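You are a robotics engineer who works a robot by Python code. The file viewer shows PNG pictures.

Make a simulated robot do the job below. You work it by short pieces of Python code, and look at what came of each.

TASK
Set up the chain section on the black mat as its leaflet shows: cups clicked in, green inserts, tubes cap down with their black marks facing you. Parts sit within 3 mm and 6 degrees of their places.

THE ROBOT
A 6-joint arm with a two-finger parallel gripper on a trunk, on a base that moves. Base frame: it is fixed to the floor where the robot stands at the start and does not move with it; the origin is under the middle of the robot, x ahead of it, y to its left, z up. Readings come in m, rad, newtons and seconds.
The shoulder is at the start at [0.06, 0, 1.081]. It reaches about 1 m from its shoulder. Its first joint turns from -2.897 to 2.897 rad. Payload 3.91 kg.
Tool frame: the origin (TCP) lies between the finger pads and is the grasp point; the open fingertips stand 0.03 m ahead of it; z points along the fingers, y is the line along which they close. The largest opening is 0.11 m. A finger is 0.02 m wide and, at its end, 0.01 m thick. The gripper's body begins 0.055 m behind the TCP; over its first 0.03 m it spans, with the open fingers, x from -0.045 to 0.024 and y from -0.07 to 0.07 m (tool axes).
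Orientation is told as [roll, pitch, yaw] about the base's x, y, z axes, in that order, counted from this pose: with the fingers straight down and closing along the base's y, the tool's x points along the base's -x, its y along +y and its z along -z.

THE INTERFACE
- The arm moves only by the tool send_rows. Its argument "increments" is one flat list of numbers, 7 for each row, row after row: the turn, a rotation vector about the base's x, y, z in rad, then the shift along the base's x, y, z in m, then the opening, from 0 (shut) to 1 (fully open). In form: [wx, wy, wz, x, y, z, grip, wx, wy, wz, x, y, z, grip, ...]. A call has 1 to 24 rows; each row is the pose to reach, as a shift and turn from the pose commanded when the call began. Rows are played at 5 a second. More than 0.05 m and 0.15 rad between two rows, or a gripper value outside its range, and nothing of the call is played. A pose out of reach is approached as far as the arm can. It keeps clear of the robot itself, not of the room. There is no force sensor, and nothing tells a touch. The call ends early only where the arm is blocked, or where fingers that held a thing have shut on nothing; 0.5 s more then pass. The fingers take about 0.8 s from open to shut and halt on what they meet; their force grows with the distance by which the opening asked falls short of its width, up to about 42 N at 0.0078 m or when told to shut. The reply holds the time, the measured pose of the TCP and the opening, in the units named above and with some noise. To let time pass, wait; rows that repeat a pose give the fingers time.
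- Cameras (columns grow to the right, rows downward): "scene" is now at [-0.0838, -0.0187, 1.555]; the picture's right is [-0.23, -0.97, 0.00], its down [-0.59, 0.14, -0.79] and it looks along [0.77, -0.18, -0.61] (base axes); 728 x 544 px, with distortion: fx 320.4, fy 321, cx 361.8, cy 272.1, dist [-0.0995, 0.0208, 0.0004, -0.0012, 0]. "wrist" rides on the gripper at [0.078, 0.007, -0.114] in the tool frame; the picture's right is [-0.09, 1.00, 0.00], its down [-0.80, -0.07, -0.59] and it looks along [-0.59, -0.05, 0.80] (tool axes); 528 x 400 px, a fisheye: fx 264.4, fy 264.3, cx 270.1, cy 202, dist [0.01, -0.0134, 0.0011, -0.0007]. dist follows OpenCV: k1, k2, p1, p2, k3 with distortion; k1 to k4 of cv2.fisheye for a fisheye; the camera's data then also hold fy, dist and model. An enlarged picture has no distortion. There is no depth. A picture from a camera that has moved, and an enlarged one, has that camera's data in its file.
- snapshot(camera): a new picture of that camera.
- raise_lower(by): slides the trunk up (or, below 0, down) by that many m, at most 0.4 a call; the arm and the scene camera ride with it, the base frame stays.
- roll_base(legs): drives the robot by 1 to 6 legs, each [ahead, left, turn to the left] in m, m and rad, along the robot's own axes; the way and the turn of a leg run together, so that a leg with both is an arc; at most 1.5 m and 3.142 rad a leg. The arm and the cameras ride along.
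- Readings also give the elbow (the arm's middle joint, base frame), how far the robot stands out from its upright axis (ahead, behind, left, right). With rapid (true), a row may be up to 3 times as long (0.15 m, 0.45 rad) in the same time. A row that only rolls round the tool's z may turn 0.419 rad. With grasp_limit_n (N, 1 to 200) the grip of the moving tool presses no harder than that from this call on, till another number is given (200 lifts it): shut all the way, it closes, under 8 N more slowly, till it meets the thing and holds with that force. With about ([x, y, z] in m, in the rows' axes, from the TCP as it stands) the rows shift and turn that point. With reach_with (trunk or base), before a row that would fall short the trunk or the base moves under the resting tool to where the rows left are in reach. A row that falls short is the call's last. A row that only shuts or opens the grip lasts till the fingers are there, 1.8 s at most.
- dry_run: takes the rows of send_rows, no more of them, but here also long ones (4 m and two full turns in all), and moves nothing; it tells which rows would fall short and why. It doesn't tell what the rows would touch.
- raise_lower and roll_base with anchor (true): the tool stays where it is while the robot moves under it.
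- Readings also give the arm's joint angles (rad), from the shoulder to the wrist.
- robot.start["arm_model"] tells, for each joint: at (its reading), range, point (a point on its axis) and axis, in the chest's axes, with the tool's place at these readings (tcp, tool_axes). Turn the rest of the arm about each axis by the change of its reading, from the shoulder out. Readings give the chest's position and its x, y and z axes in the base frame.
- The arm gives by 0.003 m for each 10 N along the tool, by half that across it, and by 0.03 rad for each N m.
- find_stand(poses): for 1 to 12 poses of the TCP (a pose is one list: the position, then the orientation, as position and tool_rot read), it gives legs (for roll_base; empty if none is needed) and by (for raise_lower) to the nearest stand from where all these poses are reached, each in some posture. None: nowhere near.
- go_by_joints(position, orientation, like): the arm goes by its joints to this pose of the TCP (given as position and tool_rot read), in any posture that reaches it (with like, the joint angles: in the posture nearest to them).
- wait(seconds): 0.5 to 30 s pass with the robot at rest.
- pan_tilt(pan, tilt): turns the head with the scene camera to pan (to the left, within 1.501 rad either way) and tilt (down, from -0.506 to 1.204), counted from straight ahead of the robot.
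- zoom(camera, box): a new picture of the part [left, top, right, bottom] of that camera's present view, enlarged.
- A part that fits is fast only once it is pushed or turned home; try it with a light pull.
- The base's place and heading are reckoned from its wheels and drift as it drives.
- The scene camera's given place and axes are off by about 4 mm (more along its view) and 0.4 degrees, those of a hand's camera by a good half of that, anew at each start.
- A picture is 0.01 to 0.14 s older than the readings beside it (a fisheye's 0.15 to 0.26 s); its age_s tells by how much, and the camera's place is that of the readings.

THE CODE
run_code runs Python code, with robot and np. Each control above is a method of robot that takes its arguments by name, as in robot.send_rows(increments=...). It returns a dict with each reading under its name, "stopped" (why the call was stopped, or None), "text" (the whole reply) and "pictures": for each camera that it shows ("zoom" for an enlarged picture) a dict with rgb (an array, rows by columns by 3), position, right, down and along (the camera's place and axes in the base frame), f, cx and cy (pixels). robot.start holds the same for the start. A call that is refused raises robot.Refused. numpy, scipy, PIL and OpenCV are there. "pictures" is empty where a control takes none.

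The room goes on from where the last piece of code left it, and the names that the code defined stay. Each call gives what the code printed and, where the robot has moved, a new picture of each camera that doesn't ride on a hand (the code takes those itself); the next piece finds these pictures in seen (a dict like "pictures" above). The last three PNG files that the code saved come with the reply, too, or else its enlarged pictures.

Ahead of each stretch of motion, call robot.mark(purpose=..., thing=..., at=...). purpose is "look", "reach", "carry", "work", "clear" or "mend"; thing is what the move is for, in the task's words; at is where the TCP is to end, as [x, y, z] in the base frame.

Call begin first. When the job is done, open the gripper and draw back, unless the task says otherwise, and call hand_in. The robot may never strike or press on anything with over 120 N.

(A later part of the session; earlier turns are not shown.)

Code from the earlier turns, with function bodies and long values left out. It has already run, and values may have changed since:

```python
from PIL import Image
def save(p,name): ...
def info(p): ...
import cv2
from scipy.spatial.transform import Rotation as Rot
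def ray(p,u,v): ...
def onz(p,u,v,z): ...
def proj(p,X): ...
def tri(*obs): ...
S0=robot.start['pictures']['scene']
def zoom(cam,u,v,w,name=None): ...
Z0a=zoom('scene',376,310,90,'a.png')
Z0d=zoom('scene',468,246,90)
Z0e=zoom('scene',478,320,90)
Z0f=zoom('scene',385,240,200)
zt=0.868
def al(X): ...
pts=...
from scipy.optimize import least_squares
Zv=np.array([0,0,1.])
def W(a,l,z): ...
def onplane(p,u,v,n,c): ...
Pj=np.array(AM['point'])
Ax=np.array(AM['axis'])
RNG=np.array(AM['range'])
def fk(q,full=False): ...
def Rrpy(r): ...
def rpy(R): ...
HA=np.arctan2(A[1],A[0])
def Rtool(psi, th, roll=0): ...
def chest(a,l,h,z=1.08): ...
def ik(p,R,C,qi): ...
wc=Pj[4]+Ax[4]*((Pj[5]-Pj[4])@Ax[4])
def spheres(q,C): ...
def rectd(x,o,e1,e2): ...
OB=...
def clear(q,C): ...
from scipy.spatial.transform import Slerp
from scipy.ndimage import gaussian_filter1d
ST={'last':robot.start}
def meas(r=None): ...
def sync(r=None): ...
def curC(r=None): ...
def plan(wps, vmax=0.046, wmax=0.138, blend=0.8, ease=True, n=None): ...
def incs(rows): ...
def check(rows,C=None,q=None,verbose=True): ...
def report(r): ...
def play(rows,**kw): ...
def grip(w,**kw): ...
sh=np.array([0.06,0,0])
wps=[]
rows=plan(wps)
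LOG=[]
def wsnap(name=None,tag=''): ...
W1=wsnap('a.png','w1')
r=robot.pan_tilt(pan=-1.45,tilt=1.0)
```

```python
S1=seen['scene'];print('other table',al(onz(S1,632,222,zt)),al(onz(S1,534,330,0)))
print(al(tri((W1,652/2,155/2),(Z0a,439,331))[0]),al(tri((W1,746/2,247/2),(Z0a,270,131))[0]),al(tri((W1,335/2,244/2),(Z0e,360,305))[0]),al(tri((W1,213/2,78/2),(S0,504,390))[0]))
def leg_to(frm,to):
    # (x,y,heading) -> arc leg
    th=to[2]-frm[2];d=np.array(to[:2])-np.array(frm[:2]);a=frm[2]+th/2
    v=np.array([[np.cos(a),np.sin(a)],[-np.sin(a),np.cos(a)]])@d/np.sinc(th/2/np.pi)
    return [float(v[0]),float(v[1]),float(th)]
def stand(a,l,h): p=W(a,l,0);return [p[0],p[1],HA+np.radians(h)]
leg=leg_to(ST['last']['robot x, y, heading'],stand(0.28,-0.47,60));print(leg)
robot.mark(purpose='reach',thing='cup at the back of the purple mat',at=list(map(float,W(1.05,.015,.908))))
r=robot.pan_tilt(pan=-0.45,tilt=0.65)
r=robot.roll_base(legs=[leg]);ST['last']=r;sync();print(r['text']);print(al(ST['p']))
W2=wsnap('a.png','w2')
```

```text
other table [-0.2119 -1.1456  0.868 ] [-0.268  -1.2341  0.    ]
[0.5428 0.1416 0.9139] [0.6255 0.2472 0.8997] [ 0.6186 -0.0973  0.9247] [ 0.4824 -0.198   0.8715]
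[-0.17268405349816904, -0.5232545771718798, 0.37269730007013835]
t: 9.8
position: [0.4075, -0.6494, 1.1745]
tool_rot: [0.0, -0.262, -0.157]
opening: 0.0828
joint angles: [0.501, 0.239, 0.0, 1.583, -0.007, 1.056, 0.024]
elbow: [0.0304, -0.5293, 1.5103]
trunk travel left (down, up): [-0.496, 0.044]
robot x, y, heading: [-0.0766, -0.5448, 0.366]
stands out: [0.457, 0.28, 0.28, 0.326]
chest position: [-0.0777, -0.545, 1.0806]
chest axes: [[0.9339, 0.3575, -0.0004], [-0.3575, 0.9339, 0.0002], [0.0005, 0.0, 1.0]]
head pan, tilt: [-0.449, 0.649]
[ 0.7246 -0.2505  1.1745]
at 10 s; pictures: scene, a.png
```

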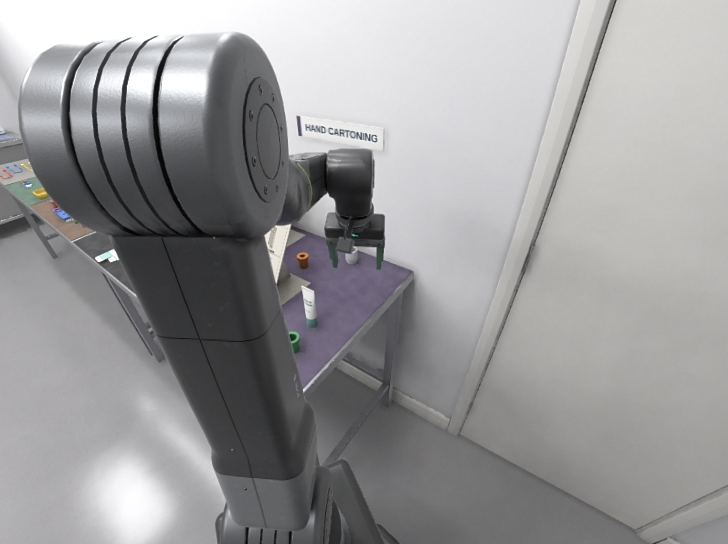

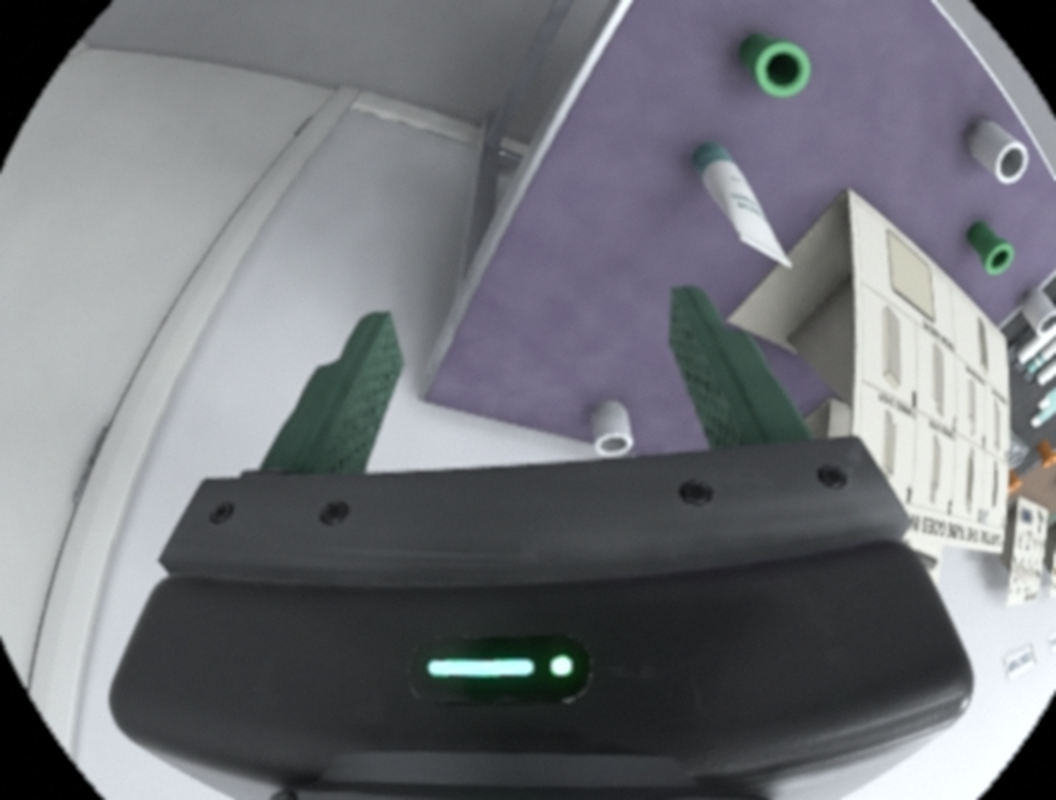

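```python
S2=seen['scene']
Z2a=zoom('scene',335,255,110,'a.png')
Z2b=zoom('scene',320,285,200,'b.png')
Z2w=zoom('wrist',306,212,100,'c.png');print(info(Z2w),Z2w['rgb'].shape)
```

```text
{'position': array([ 0.3051, -0.6271,  1.2651]), 'right': array([0.2399, 0.9705, 0.0226]), 'down': array([ 0.5999, -0.1665,  0.7826]), 'along': array([ 0.7633, -0.1742, -0.6222]), 'f': 1338.5, 'cx': 72.2, 'cy': 210.2, 'age_s': 0.242} (528, 528, 3)
at 10 s; pictures: a.png, b.png, c.png
```

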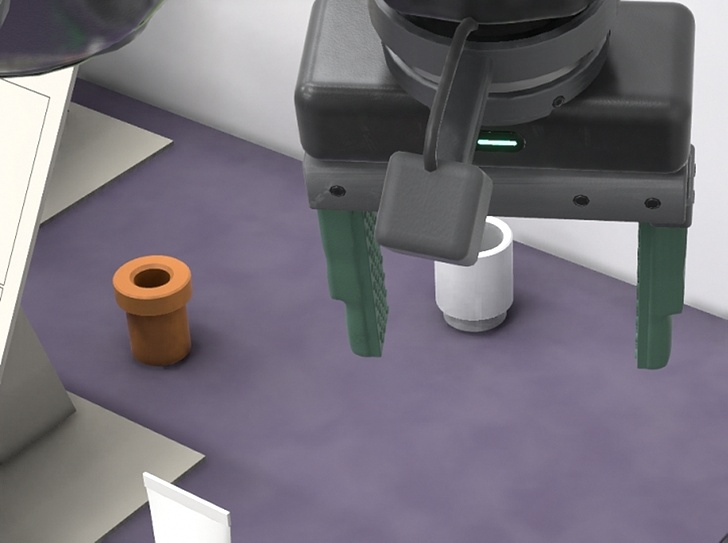

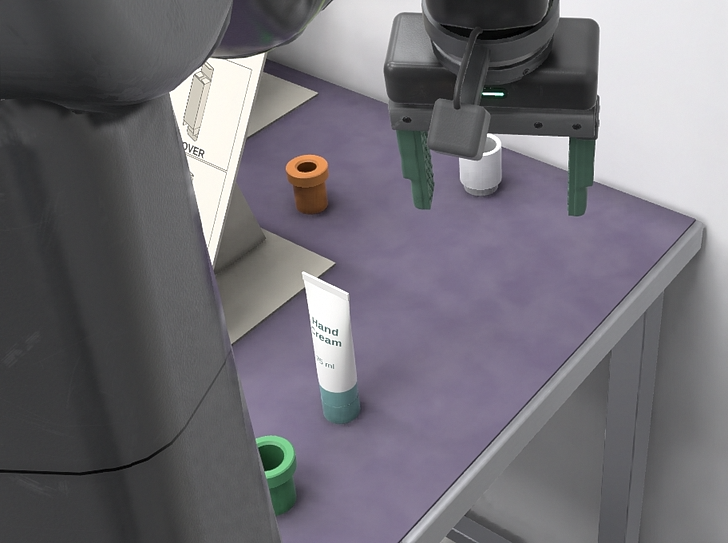

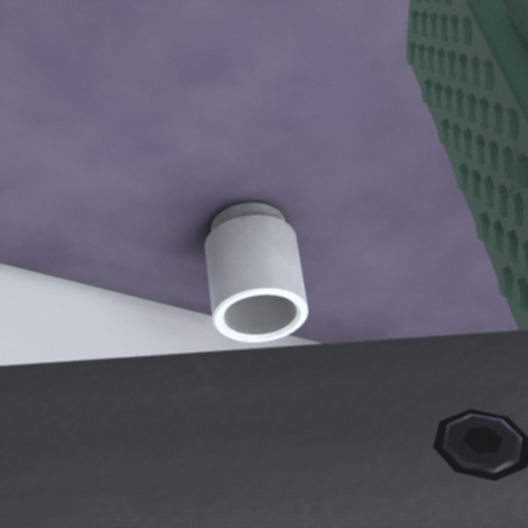

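```python
from scipy.ndimage import map_coordinates, gaussian_filter
def basis(n):
    n=np.array(n,float);n/=np.linalg.norm(n);u=np.cross(n,[0.3,0.9,0.1]);u/=np.linalg.norm(u);return u,np.cross(n,u),n
def circ(c,r,n=Zv,N=90,p=None,arc=None):
    u,v,n=basis(n)
    if arc is not None:
        u=p['position']-c;u=u-n*(u@n);u/=np.linalg.norm(u);v=np.cross(n,u);t=np.radians(np.linspace(arc[0],arc[1],N))
    else: t=np.linspace(0,2*np.pi,N,endpoint=False)
    return c+r*(np.outer(np.cos(t),u)+np.outer(np.sin(t),v))
def edges(p,X,w=6,sign=0,thr=1.5):
    if '_s' not in p: p['_s']=gaussian_filter(p['rgb'].astype(float),(1,1,0))
    uv=proj(p,X);T=np.gradient(uv,axis=0);Nn=np.c_[T[:,1],-T[:,0]];Nn/=np.linalg.norm(Nn,axis=1)[:,None]
    if np.sum(Nn*(uv-uv.mean(0)))<0:Nn=-Nn
    s=np.arange(-w,w+.01,0.25);out=[];H,Wd=p['rgb'].shape[:2]
    for a,b in zip(uv,Nn):
        q=a+np.outer(s,b)
        if q.min()<1 or q[:,0].max()>Wd-2 or q[:,1].max()>H-2: continue
        I=np.array([map_coordinates(p['_s'][...,k],[q[:,1],q[:,0]],order=1) for k in range(3)])
        G=gaussian_filter1d(I,2,axis=1,order=1,mode='nearest')*4
        g=np.linalg.norm(G,axis=0)/1.73 if sign==0 else sign*G.mean(0)
        i=g.argmax()
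        if g[i]>thr and 1<i<len(s)-2: out.append(q[i])
    return np.array(out).reshape(-1,2)
def rays(p,uv): return np.array([ray(p,u,v)[1] for u,v in uv]).reshape(-1,3)
def cres(p,D,c,r,n=Zv):
    # approx pixel distance of rays D from the circle
    o=p['position'];n=np.array(n)/np.linalg.norm(n);t=((c-o)@n)/(D@n);X=o+D*t[:,None]-c;rr=np.linalg.norm(X,axis=1);e=X/rr[:,None]
    m=np.cross(np.cross(n,e),D);m/=np.linalg.norm(m,axis=1)[:,None]
    return (rr-r)*np.abs(np.sum(m*e,1))/t*p['f']
def overlay(p,curves,name,pts=(),sc=1.5):
    im=cv2.resize(np.ascontiguousarray(p['rgb']),None,fx=sc,fy=sc,interpolation=cv2.INTER_CUBIC)
    for X in curves:
        for u in (proj(p,X)+.5)*sc-.5:
            if np.abs(u).max()<1e4: cv2.circle(im,(int(round(u[0]*16)),int(round(u[1]*16))),12,(255,0,0),-1,cv2.LINE_AA,4)
    for P in pts:
        for u in (np.array(P)+.5)*sc-.5: cv2.circle(im,(int(round(u[0]*16)),int(round(u[1]*16))),10,(0,0,255),-1,cv2.LINE_AA,4)
    Image.fromarray(im).save(name)
def fitobj(views,c0,n0=Zv,free_z=True,free_n=False,ws=(8,4,2.5),dims=None,free=(),verbose=True):
    # views: list of (pic,[(rkey,zkey,arc,sign)]); dims: dict
    c=np.array(c0,float);n=np.array(n0,float);d=dict(dims or DIM)
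    for w in ws:
        obs=[]
        for p,cs in views:
            for rk,zk,arc,sg in cs:
                uv=edges(p,circ(c-n*d[zk],d[rk],n,p=p,arc=arc,N=90 if arc is None else max(12,int(abs(arc[1]-arc[0])/4))),w,sg);obs.append((p,uv,rays(p,uv),rk,zk))
        u,v,_=basis(n)
        def unpack(x):
            dd=dict(d)
            for i,k in enumerate(free): dd[k]=d[k]+x[5+i]
            nn=n+(u*x[3]+v*x[4])*20*free_n
            return c+x[:3]*[1,1,free_z],nn/np.linalg.norm(nn),dd
        def f(x):
            cc,nn,dd=unpack(x);return np.concatenate([cres(p,D,cc-nn*dd[zk],dd[rk],nn) for p,uv,D,rk,zk in obs]+[x*1e-2])
        s=least_squares(f,np.zeros(5+len(free)),loss='cauchy',f_scale=max(w/5,.5),x_scale=1e-3);c,n,d=unpack(s.x)
    if verbose: print('fit al',al(c),'n',al(n),{k:round(d[k],4) for k in free},'med res',np.median(np.abs(s.fun)).round(2),[len(o[1]) for o in obs])
    ST['obs']=obs
    return c,n,d
def show(p,c,n,d,cs,name): overlay(p,[circ(c-n*d[zk],d[rk],n,p=p,arc=arc,N=50) for rk,zk,arc,sg in cs],name)
DIM={'0':0.,'cR':.0225,'cr':.017,'cB':.044,'cF':.018,'cH':.056,'iR':.0205,'ir':.013,'ic':.015,'iF':.012,'ib':.0163,'iH':.048}
CUP=[('cR','0',None,-1),('cr','0',None,1),('cR','cB',(-70,70),0),('cF','cH',(-50,50),0)]
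c,_=tri((Z2w,260,315),(Z2a,474,236));print(al(c),_)
c,_=tri((Z2w,260,315),(Z0d,360,233));print(al(c),_)
print('lf foot',tri((Z2a,205,456),(W2,728/2,320/2)),tri((Z2a,205,456),(Z0f,572,400)))
print('mat corner',tri((Z2b,697,220),(W2,428/2,396/2)),al(onz(Z2b,697,220,zt)))
print('orange',al(onz(Z2a,152,275,.918)))
c1,n1,d1=fitobj([(Z0a,CUP)],pts['cup1'],free_z=False,free=('cR','cr','cB','cF','cH'));show(Z0a,c1,n1,d1,CUP,'a.png')
c3,n3,d3=fitobj([(Z2w,CUP)],onz(Z2w,260,315,.922),free_z=False,free=('cR','cr','cB','cF','cH'));show(Z2w,c3,n3,d3,CUP,'b.png')
```

```text
[ 1.005  -0.0314  0.9608] [0.0013274715429976449, 0.001327471542997477]
[1.0709 0.0149 0.9081] [0.0008793685941099645, 0.0008793685941099597]
lf foot (array([ 0.7114, -0.5098,  0.864 ]), [0.0008639012400349745, 0.0008639012400348127]) (array([ 0.7192, -0.5083,  0.8585]), [3.3034023859806952e-06, 3.303402385809558e-06])
mat corner (array([ 0.7568, -0.8722,  0.8569]), [0.002291294395683916, 0.002291294395683651]) [ 1.1262 -0.2102  0.868 ]
orange [0.9276 0.1275 0.918 ]
fit al [0.5359 0.1434 0.922 ] n [0. 0. 1.] {'cR': np.float64(0.0218), 'cr': np.float64(0.0166), 'cB': np.float64(0.0412), 'cF': np.float64(0.0178), 'cH': np.float64(0.0518)} med res 0.28 [90, 90, 35, 25]
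fit al [1.0549 0.0035 0.922 ] n [0. 0. 1.] {'cR': np.float64(0.0219), 'cr': np.float64(0.0165), 'cB': np.float64(0.0415), 'cF': np.float64(0.0178), 'cH': np.float64(0.052)} med res 0.25 [90, 90, 35, 25]
at 10 s; pictures: a.png, b.png
```

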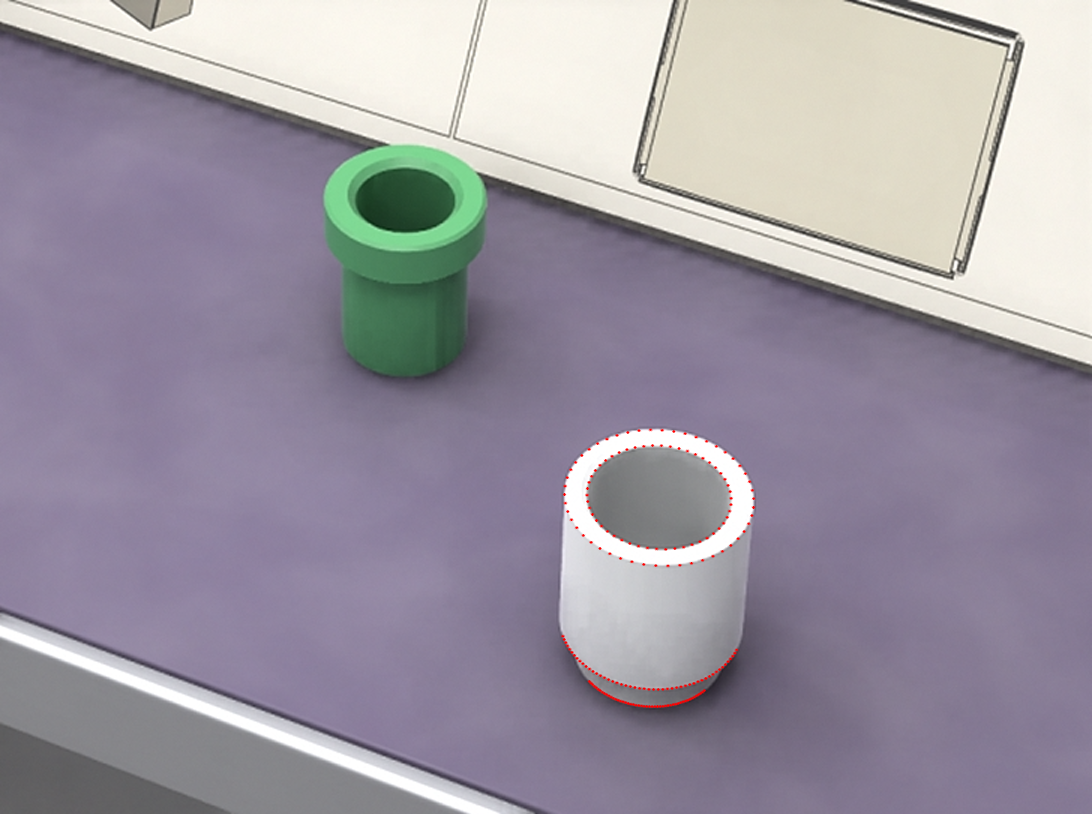

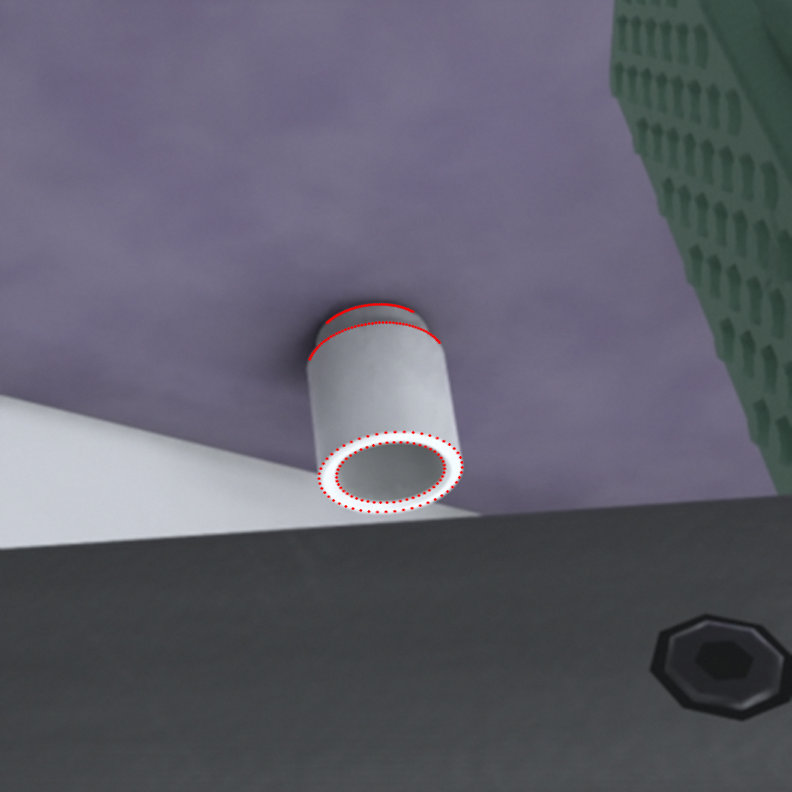

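```python
DIM.update(cR=.022,cr=.0167,cB=.0417,cF=.018,cH=.0523)
Rg=Rtool(35,28);cup=onz(Z2w,260,315,.919);print(al(cup))
pg=cup-0.016*Zv-0.014*Rg[:,2]
pre=pg-0.06*Rg[:,2]+0.01*Zv
rows=plan([(W(.90,-.10,1.11),Rtool(33,24),.72),(pre,Rg,.68)]);q=check(rows);check([(pg,Rg,.7)],q=q)
print(robot.dry_run(increments=incs(rows+[(pg,Rg,.7)]))['text'])
```

```text
[1.0587 0.0062 0.919 ]
11 rows {'lf1': (0.055, 'fore'), 'lf2': (0.232, 'grip'), 'wall': (0.053, 'grip'), 'cream': (0.133, 'fore'), 'table': (0.15, 'cam')} q end [ 0.45  1.21  0.    0.56  0.01  0.89 -0.02] max dq [0.01 0.12 0.   0.15 0.01 0.05 0.01]
1 rows {'lf1': (0.048, 'fore'), 'lf2': (0.212, 'grip'), 'wall': (0.03, 'grip'), 'cream': (0.076, 'fore'), 'table': (0.087, 'cam')} q end [ 0.45  1.37  0.    0.39  0.01  0.89 -0.02] max dq 
every row is in reach
at 10 s; pictures: scene
```

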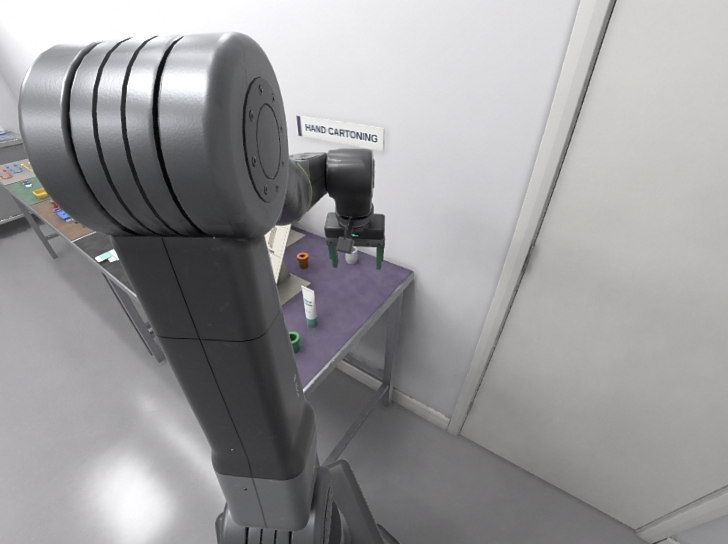

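```python
def mark(pu,th,at): robot.mark(purpose=pu,thing=th,at=[float(x) for x in at])
import time
def wzoom(X,w,name=None,ref=None):
    ref=ref or wsnap();u,v=proj(ref,X)[0]
    l=min(max(u-w/2,0),528-w);t=min(max(v-w/2,0),400-w)
    p=robot.zoom(camera='wrist',box=[int(l),int(t),int(l+w),int(t+w)])['pictures']['zoom']
    if name: save(p,name)
    return p
def szoom(X,w,name=None,ref=None):
    ref=ref or robot.snapshot(camera='scene')['pictures']['scene'];u,v=proj(ref,X)[0]
    return zoom('scene',u,v,w,name)
mark('reach','cup at the back of the purple mat',pg)
play(rows);time.sleep(.4)
W3=wsnap('a.png');Z3w=wzoom(cup-.025*Zv,150,ref=W3)
c3,n3,_=fitobj([(Z3w,CUP)],cup,ws=(16,8,4,2.5));show(Z3w,c3,n3,DIM,CUP,'b.png')
c3b,n3,d3=fitobj([(Z3w,CUP),(Z2w,CUP)],c3,free=('cR','cr','cB','cF','cH'))
Z3s=szoom(cup+.1*Zv,220,'c.png');print(info(W3),info(Z3w))
```

```text
t 12.4 al [ 1.0316 -0.0137  0.9774] err mm [ 1.4  0.  -0.9] rot err [ 0.0028  0.0025 -0.002 ] open 0.076 q [0.45, 1.204, 0.0, 0.562, 0.016, 0.887, -0.026] stopped None
fit al [1.0538 0.0137 0.9255] n [0. 0. 1.] {} med res 0.75 [44, 59, 27, 25]
fit al [1.0648 0.0242 0.9144] n [0. 0. 1.] {'cR': np.float64(0.0226), 'cr': np.float64(0.0174), 'cB': np.float64(0.0485), 'cF': np.float64(0.0256), 'cH': np.float64(0.0487)} med res 0.53 [90, 90, 22, 14, 30, 24, 13, 16]
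{'position': array([ 0.6734, -0.6417,  1.0441]), 'right': array([0.1437, 0.9886, 0.0446]), 'down': array([ 0.4242, -0.1022,  0.8998]), 'along': array([ 0.8941, -0.1104, -0.4342]), 'f': 264.4, 'cx': 270.1, 'cy': 202.0, 'fy': 264.3, 'dist': array([ 0.01  , -0.0134,  0.0011, -0.0007]), 'model': 'fisheye', 'age_s': 0.248} {'position': array([ 0.6734, -0.6417,  1.0441]), 'right': array([0.1437, 0.9886, 0.0446]), 'down': array([ 0.4242, -0.1022,  0.8998]), 'along': array([ 0.8941, -0.1104, -0.4342]), 'f': 782.4, 'cx': 271.7, 'cy': 554.4, 'age_s': 0.248, '_s': array([[[ 73.7984,  68.7695,  88.4878],
        [ 74.2738,  69.4074,  88.9899],
        [ 74.7276,  70.0231,  89.598 ],
        ...,
        [100.8283,  95.161 , 118.8683],
        [100.9466,  95.3676, 119.6564],
        [101.2592,  95.6559, 120.395 ]],

       [[ 74.2575,  69.9151,  89.6891],
        [ 74.656 ,  70.2473,  89.923 ],
        [ 75.1061,  70.5549,  90.2764],
        ...,
        [100.9502,  95.2404, 118.8942],
        [100.9082,  95.247 , 119.5417],
        [100.973 ,  95.3402, 120.1922]],

       [[ 74.6455,  70.8255,  90.6426],
        [ 74.9745,  71.0158,  90.7537],
        [ 75.4088,  71.1593,  90.9678],
        ...,
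        [101.2627,  95.434 , 119.0242],
        [101.1589,  95.3137, 119.4611],
        [101.0444,  95.201 , 119.9996]],

       ...,

       [[ 39.8453,  56.0234,  50.593 ],
        [ 40.8733,  57.4777,  51.8265],
        [ 42.9306,  60.4255,  54.2836],
        ...,
        [ 43.6604,  59.3635,  55.2776],
        [ 42.4465,  57.8388,  53.9883],
        [ 42.1574,  57.2738,  53.457 ]],

       [[ 39.4517,  55.5667,  50.1149],
        [ 40.6803,  57.2405,  51.4507],
        [ 43.004 ,  60.6293,  54.3605],
        ...,
        [ 44.5597,  60.3128,  56.2044],
        [ 42.9803,  58.2298,  54.6416],
        [ 42.2924,  57.1843,  53.9426]],

       [[ 39.188 ,  55.2824,  49.8838],
        [ 40.5646,  57.1006,  51.2876],
        [ 43.1144,  60.8188,  54.505 ],
        ...,
        [ 45.3238,  61.141 ,  56.8341],
        [ 43.5798,  58.727 ,  55.1363],
        [ 42.5765,  57.2332,  54.3042]]], shape=(528, 528, 3))}
at 12 s; pictures: scene, a.png, b.png, c.png
```

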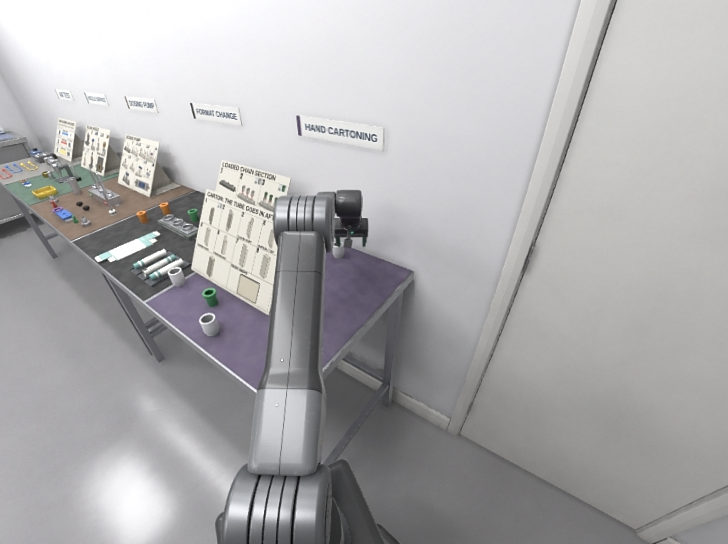

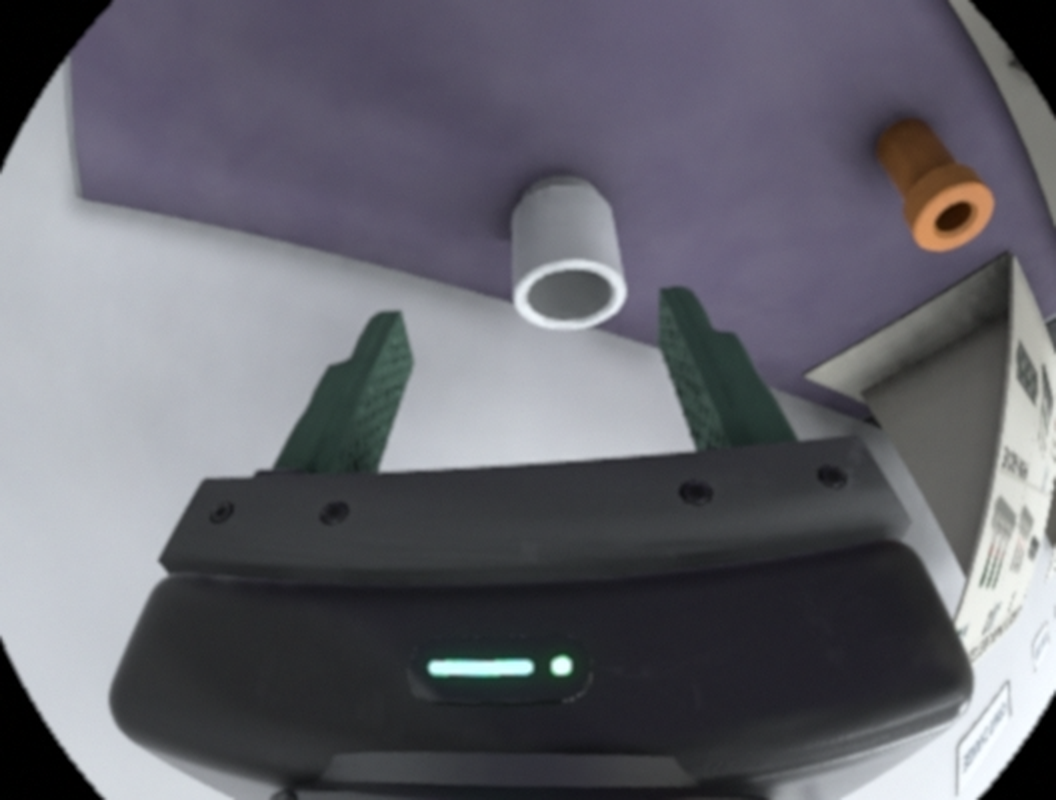

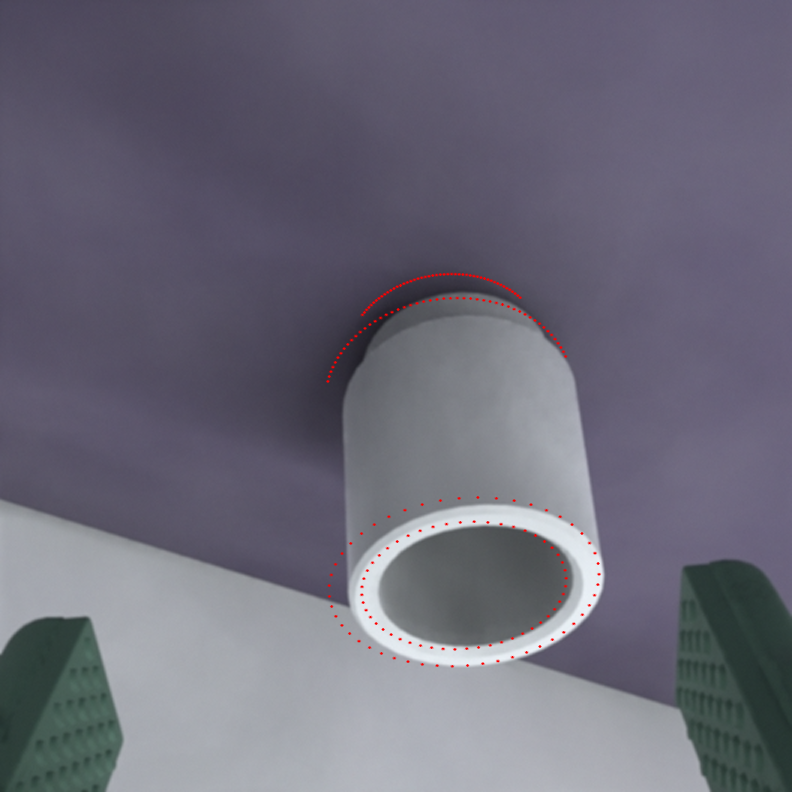

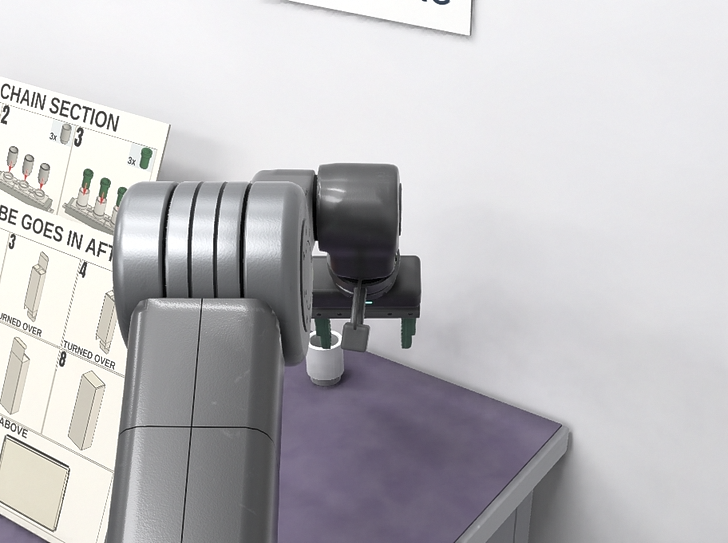

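```python
def info(p): return {k:v for k,v in p.items() if k not in('rgb','_s')}
c0=onz(Z3w,475/1.5,584/1.5,.919)
c3,n3,_=fitobj([(Z3w,CUP)],c0,ws=(8,4,2.5));show(Z3w,c3,n3,DIM,CUP,'b.png')
Z3t=zoom('scene',335,255,110,'a.png');print(info(Z3t),info(Z2a))
print(proj(Z3t,c3),proj(Z2a,c3),proj(Z2a,cup),proj(Z2w,c3))
print('orange',al(onz(W3,952/2,216/2,.918)),'corner',al(onz(W3,82/2,197/2,zt)),al(onz(W2,428/2,396/2,zt)))
zoom('scene',215,225,190,'c.png');
```

```text
fit al [1.0604 0.021  0.9187] n [0. 0. 1.] {} med res 0.4 [90, 90, 35, 25]
{'position': array([-0.1453, -0.6143,  1.5553]), 'right': array([-0.0831, -0.9965, -0.0004]), 'down': array([-0.6041,  0.0507, -0.7953]), 'along': array([ 0.7926, -0.0659, -0.6062]), 'f': 2104.6, 'cx': 542.0, 'cy': 384.8, 'age_s': 0.015} {'position': array([-0.1481, -0.6134,  1.5552]), 'right': array([-0.0829, -0.9966,  0.    ]), 'down': array([-0.6027,  0.0501, -0.7964]), 'along': array([ 0.7936, -0.066 , -0.6048]), 'f': 2104.6, 'cx': 542.0, 'cy': 384.8, 'age_s': 0.043}
[[456.2442 222.313 ]] [[457.5113 223.1504]] [[477.3106 232.1256]] [[284.9997 323.1261]]
orange [0.9339 0.1205 0.918 ] corner [ 1.1336 -0.2058  0.868 ] [ 1.1191 -0.208   0.868 ]
at 12 s; pictures: b.png, a.png, c.png
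```

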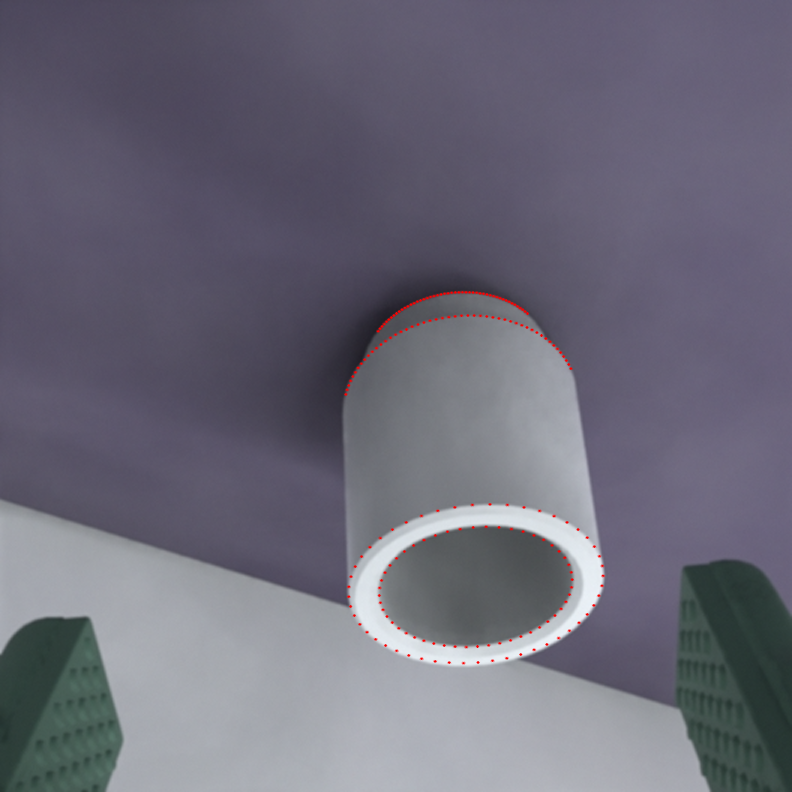

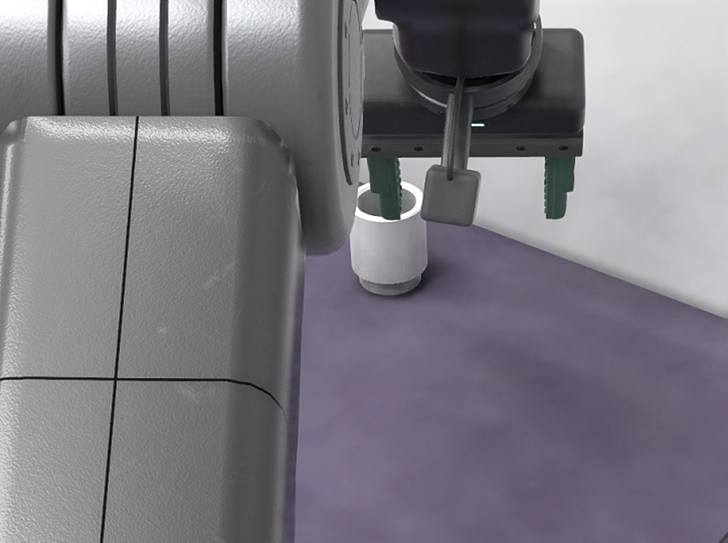

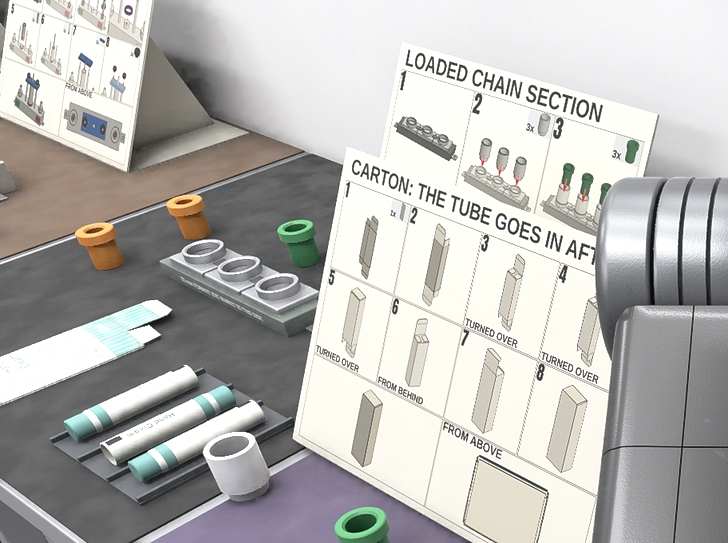

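```python
W3=wsnap('a.png');c0=onz(Z3t,388,200,.919);print(al(c0))
Z3w=wzoom(c0-.025*Zv,150,'b.png',ref=W3)
Z3u=zoom('scene',335,255,110,'c.png')
```

```text
[1.0573 0.0661 0.919 ]
at 12 s; pictures: a.png, b.png, c.png
```

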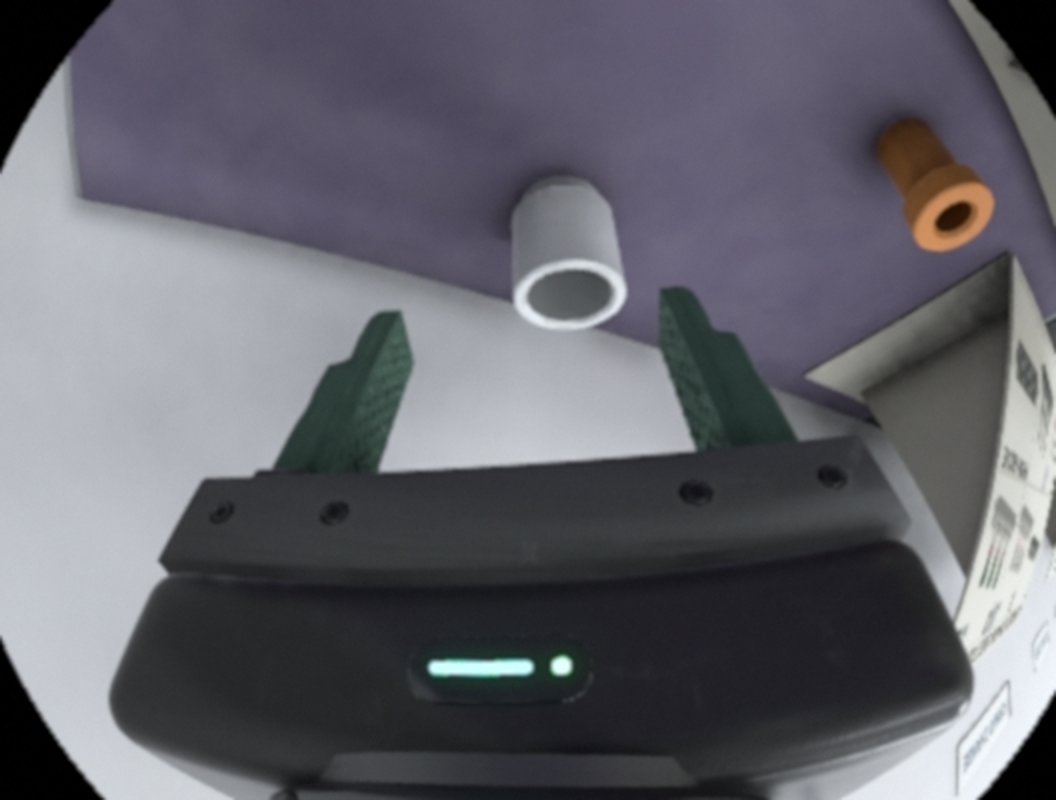

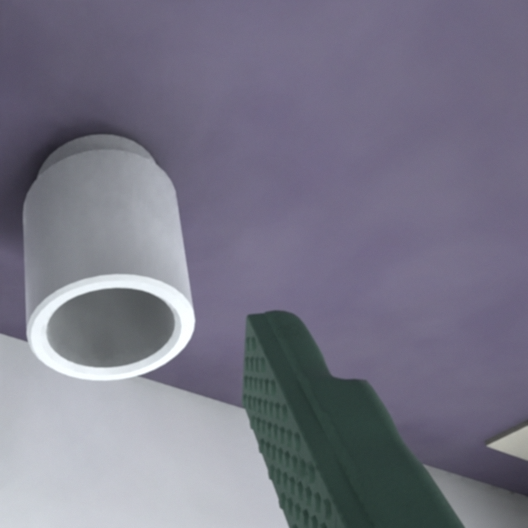

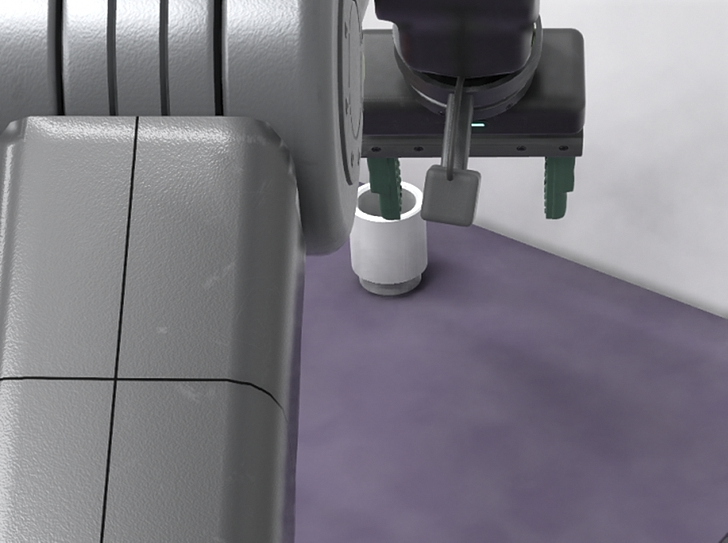

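```python
r=robot.wait(seconds=0.8);ST['last']=r;report(r)
W3=wsnap('a.png')
Z3u=zoom('scene',335,255,110,'c.png')
```

```text
t 13.3 al [ 1.0322 -0.0137  0.9779] err mm [ 1.9 -0.  -0.4] rot err [0.0036 0.0015 0.0015] open 0.076 q [0.45, 1.204, 0.0, 0.56, 0.016, 0.887, -0.028] stopped None
at 13 s; pictures: scene, a.png, c.png
```

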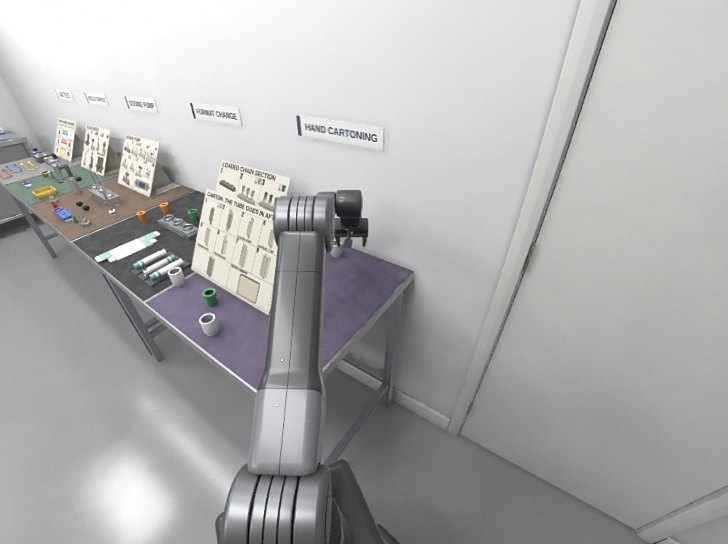

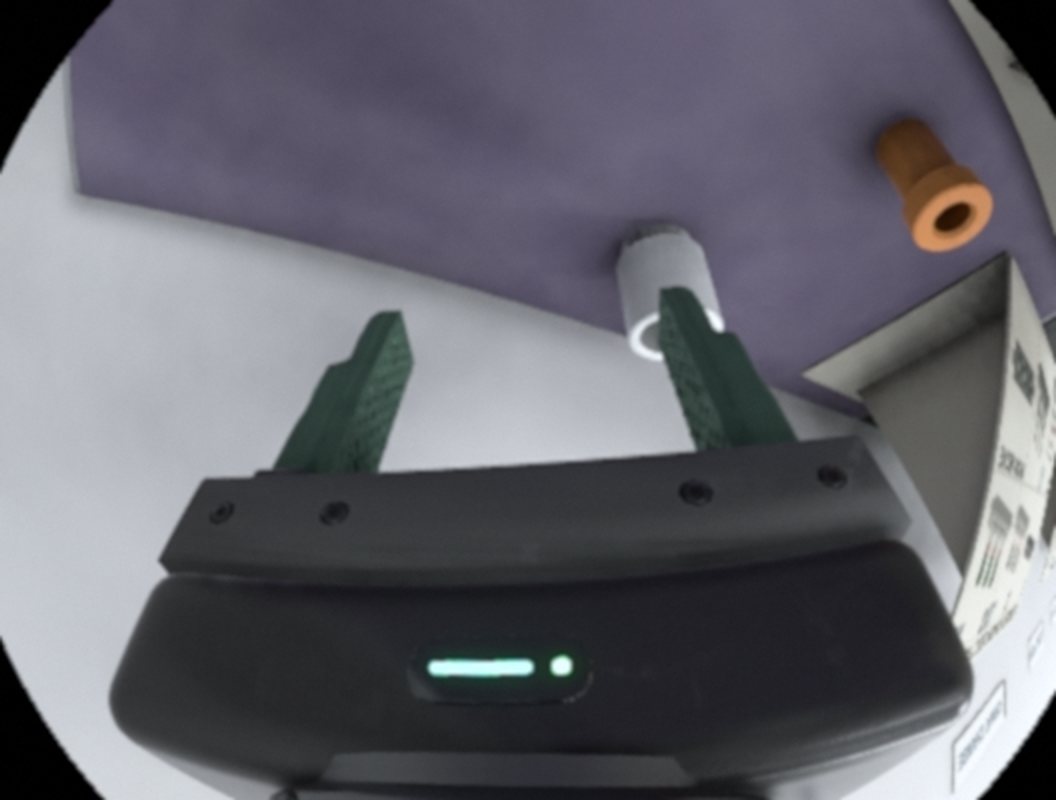

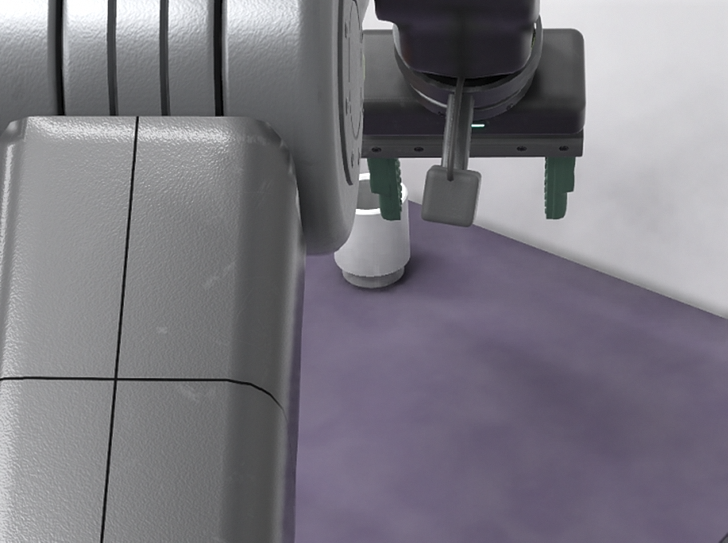

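```python
c0=onz(Z3u,372,193,.919);print(al(c0),al(onz(W3,676/2,332/2,.919)))
Z3w=wzoom(c0-.025*Zv,130,ref=W3)
c3,n3,_=fitobj([(Z3w,CUP)],onz(W3,676/2,332/2,.9187),free_z=False,ws=(12,8,4,2.5));show(Z3w,c3,n3,DIM,CUP,'b.png')
S3=seen['scene']
print('leaflet foot',al(onz(W3,803/2,375/2,zt)),al(onz(W3,1008/2,254/2,zt)))
def spheres(q,C):
    p,R,T=fk(q,True);out=[]
    tr=lambda i,x:T[i][0]@x+T[i][1]
    def seg(n,a,b,r,k=8):
        for s in np.linspace(0,1,k): out.append((n,C[0]@(a+(b-a)*s)+C[1],r))
    seg('upper',tr(1,Pj[1]),tr(1,Pj[3]),0.085)
    seg('fore',tr(3,Pj[4]-0.1*Ax[4]),tr(3,wc),0.055,14)
    seg('wrist',tr(3,wc),tr(5,Pj[5]),0.05,3)
    seg('wrist',tr(5,Pj[5]),tr(5,Pj[6]),0.05,3)
    for x in(-.03,.01):
        for z in(-.07,-.11): seg('grip',p+R@[x,-.06,z],p+R@[x,.06,z],0.018,4)
    seg('cam',p+R@[.085,0,-.122],p+R@[.085,0,-.122],0.028,1)
    return out
for C,nm in [(curC(),'here')]+[(chest(*s),s) for s in [(.33,-.49,60),(.38,-.51,60),(.44,-.52,60)]]:
  for psi,th in [(35,30),(45,30),(45,38),(55,30),(55,38)]:
    Rg=Rtool(psi,th);pg=c3-0.016*Zv-0.014*Rg[:,2]
    q,e=ik(pg,Rg,C,[0.3,1.0,0,0.6,0,1.0,0]);cl=clear(q,C)
    print(nm,psi,th,q.round(2),round(e,4),cl['lf1'],cl['wall'],cl['cream'])
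```

```text
[1.0578 0.078  0.919 ] [1.0583 0.0761 0.919 ]
fit al [1.0607 0.0787 0.9187] n [0. 0. 1.] {} med res 0.39 [57, 48, 35, 25]
leaflet foot [1.1041 0.2747 0.868 ] [0.9166 0.2751 0.868 ]
here 35 30 [ 0.37  1.52  0.    0.08 -0.04  1.02  0.07] 0.0 (0.003, 'fore') (0.03, 'grip') (0.031, 'fore')
here 45 30 [ 0.4   1.53  0.    0.04  0.08  1.05 -0.16] 0.0 (0.017, 'fore') (0.02, 'grip') (0.03, 'fore')
here 45 38 [ 0.4   1.42  0.    0.32  0.13  0.75 -0.21] 0.0 (0.021, 'fore') (0.029, 'grip') (0.057, 'fore')
here 55 30 [ 0.42  1.57  0.   -0.08  0.18  1.15 -0.37] 0.0 (0.034, 'fore') (0.011, 'grip') (0.02, 'fore')
here 55 38 [ 0.43  1.45  0.    0.24  0.29  0.85 -0.47] 0.0 (0.041, 'fore') (0.018, 'grip') (0.057, 'fore')
(0.33, -0.49, 60) 35 30 [ 0.32  1.39  0.    0.37 -0.08  0.86  0.15] 0.0 (0.003, 'fore') (0.03, 'grip') (0.069, 'fore')
(0.33, -0.49, 60) 45 30 [ 0.35  1.39  0.    0.35  0.05  0.88 -0.11] 0.0 (0.018, 'fore') (0.02, 'grip') (0.074, 'fore')
(0.33, -0.49, 60) 45 38 [ 0.35  1.33  0.    0.53  0.09  0.62 -0.14] 0.0 (0.024, 'fore') (0.029, 'grip') (0.081, 'fore')
(0.33, -0.49, 60) 55 30 [ 0.37  1.41  0.    0.29  0.17  0.94 -0.35] 0.0 (0.035, 'fore') (0.011, 'grip') (0.075, 'fore')
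(0.33, -0.49, 60) 55 38 [ 0.38  1.34  0.    0.46  0.28  0.71 -0.45] 0.0 (0.043, 'fore') (0.018, 'grip') (0.088, 'fore')
(0.38, -0.51, 60) 35 30 [ 0.26  1.3   0.    0.58 -0.13  0.75  0.25] 0.0 (0.007, 'fore') (0.03, 'grip') (0.093, 'fore')
(0.38, -0.51, 60) 45 30 [ 0.28  1.3   0.    0.56  0.01  0.76 -0.03] 0.0 (0.021, 'fore') (0.02, 'grip') (0.101, 'fore')
(0.38, -0.51, 60) 45 38 [ 0.28  1.26  0.    0.71  0.02  0.52 -0.04] 0.0 (0.026, 'fore') (0.029, 'grip') (0.098, 'fore')
(0.38, -0.51, 60) 55 30 [ 0.31  1.31  0.    0.51  0.15  0.81 -0.3 ] 0.0 (0.039, 'fore') (0.011, 'grip') (0.106, 'fore')
(0.38, -0.51, 60) 55 38 [ 0.32  1.26  0.    0.65  0.25  0.6  -0.39] 0.0 (0.046, 'fore') (0.018, 'grip') (0.111, 'fore')
(0.44, -0.52, 60) 35 30 [ 0.19  1.21  0.    0.81 -0.21  0.63  0.39] 0.0 (0.013, 'fore') (0.03, 'grip') (0.114, 'fore')
(0.44, -0.52, 60) 45 30 [ 0.21  1.2   0.    0.79 -0.04  0.63  0.08] 0.0 (0.027, 'fore') (0.02, 'grip') (0.125, 'fore')
(0.44, -0.52, 60) 45 38 [ 0.21  1.17  0.    0.92 -0.09  0.39  0.12] 0.0 (0.03, 'fore') (0.029, 'grip') (0.113, 'fore')
(0.44, -0.52, 60) 55 30 [ 0.24  1.2   0.    0.75  0.12  0.67 -0.23] 0.0 (0.043, 'fore') (0.011, 'grip') (0.136, 'fore')
(0.44, -0.52, 60) 55 38 [ 0.25  1.17  0.    0.86  0.22  0.46 -0.32] 0.0 (0.049, 'fore') (0.018, 'grip') (0.133, 'fore')
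at 13 s; pictures: b.png
```

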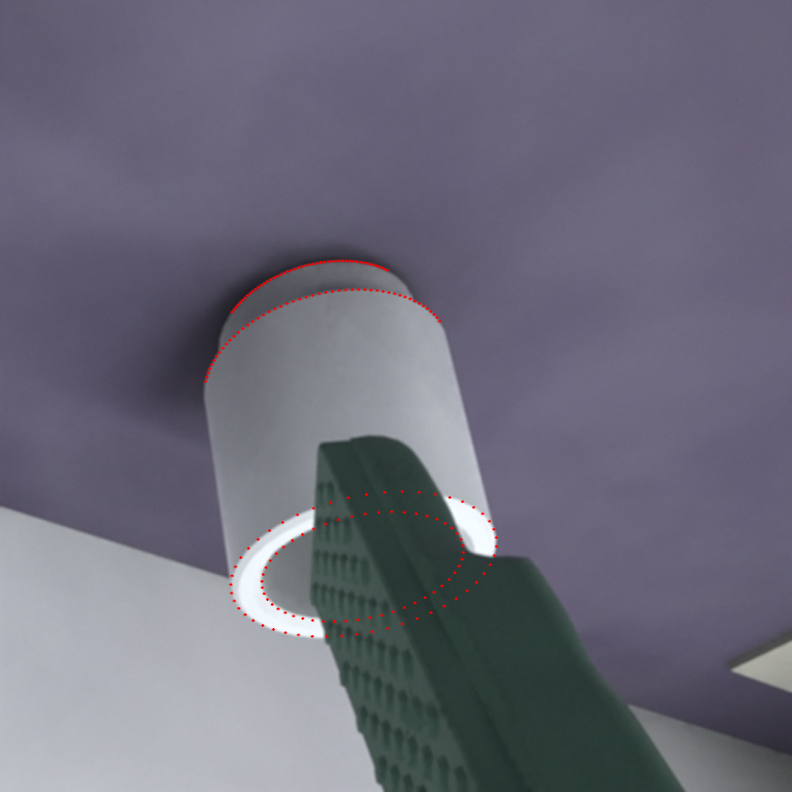

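```python
print('wall sign',al(tri((S0,517,124),(S3,384,127))[0]),al(tri((S0,412,133),(S3,297,135))[0]))
OB['lf1']=(np.array([.69,.049,zt]),np.array([.15,0,.257]),np.array([0,.425,0]))
Rg=Rtool(49,37);pg=c3-0.016*Zv-0.016*Rg[:,2]
rows=plan([(pg-0.055*Rg[:,2]+0.016*Zv,Rg,None,.03),(pg,Rg,None,.022)],blend=.5);check(rows)
for x in rows: print(al(x[0]+.03*x[1][:,2]))
t=robot.dry_run(increments=incs(rows))['text'];print(t)
if 'every row' in t:
    mark('reach','cup at the back of the purple mat',pg)
    play(rows)
    W4=wsnap('a.png');Z4w=wzoom(c3-.02*Zv,200,ref=W4)
    c4,n4,_=fitobj([(Z4w,CUP)],c3,ws=(16,8,4,2.5));show(Z4w,c4,n4,DIM,CUP,'b.png')
    p,R=meas();print('cup in tool',R.T@(c4-.016*Zv-p))
```

```text
wall sign [ 1.1564 -0.0532  1.3296] [1.1392 0.3002 1.2601]
7 rows {'lf1': (0.02, 'fore'), 'lf2': (0.17, 'grip'), 'wall': (0.024, 'grip'), 'cream': (0.058, 'fore'), 'table': (0.066, 'cam')} q end [ 0.41  1.43  0.    0.27  0.19  0.81 -0.31] max dq [0.01 0.06 0.   0.07 0.08 0.05 0.13]
[1.0425 0.0084 0.9517]
[1.0438 0.0362 0.9512]
[1.0463 0.0581 0.9461]
[1.0518 0.0684 0.9313]
[1.0581 0.0757 0.914 ]
[1.0643 0.0829 0.8967]
[1.0662 0.0851 0.8915]
every row is in reach
t 15.8 al [1.056  0.0715 0.9159] err mm [1.6 0.1 0.4] rot err [-0.0013  0.0026 -0.0033] open 0.076 q [0.417, 1.435, 0.0, 0.264, 0.183, 0.819, -0.309] stopped None
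fit al [1.0628 0.0787 0.9187] n [0. 0. 1.] {} med res 0.74 [84, 90, 28, 25]
cup in tool [ 0.     -0.0004  0.0164]
at 16 s; pictures: scene, a.png, b.png
```

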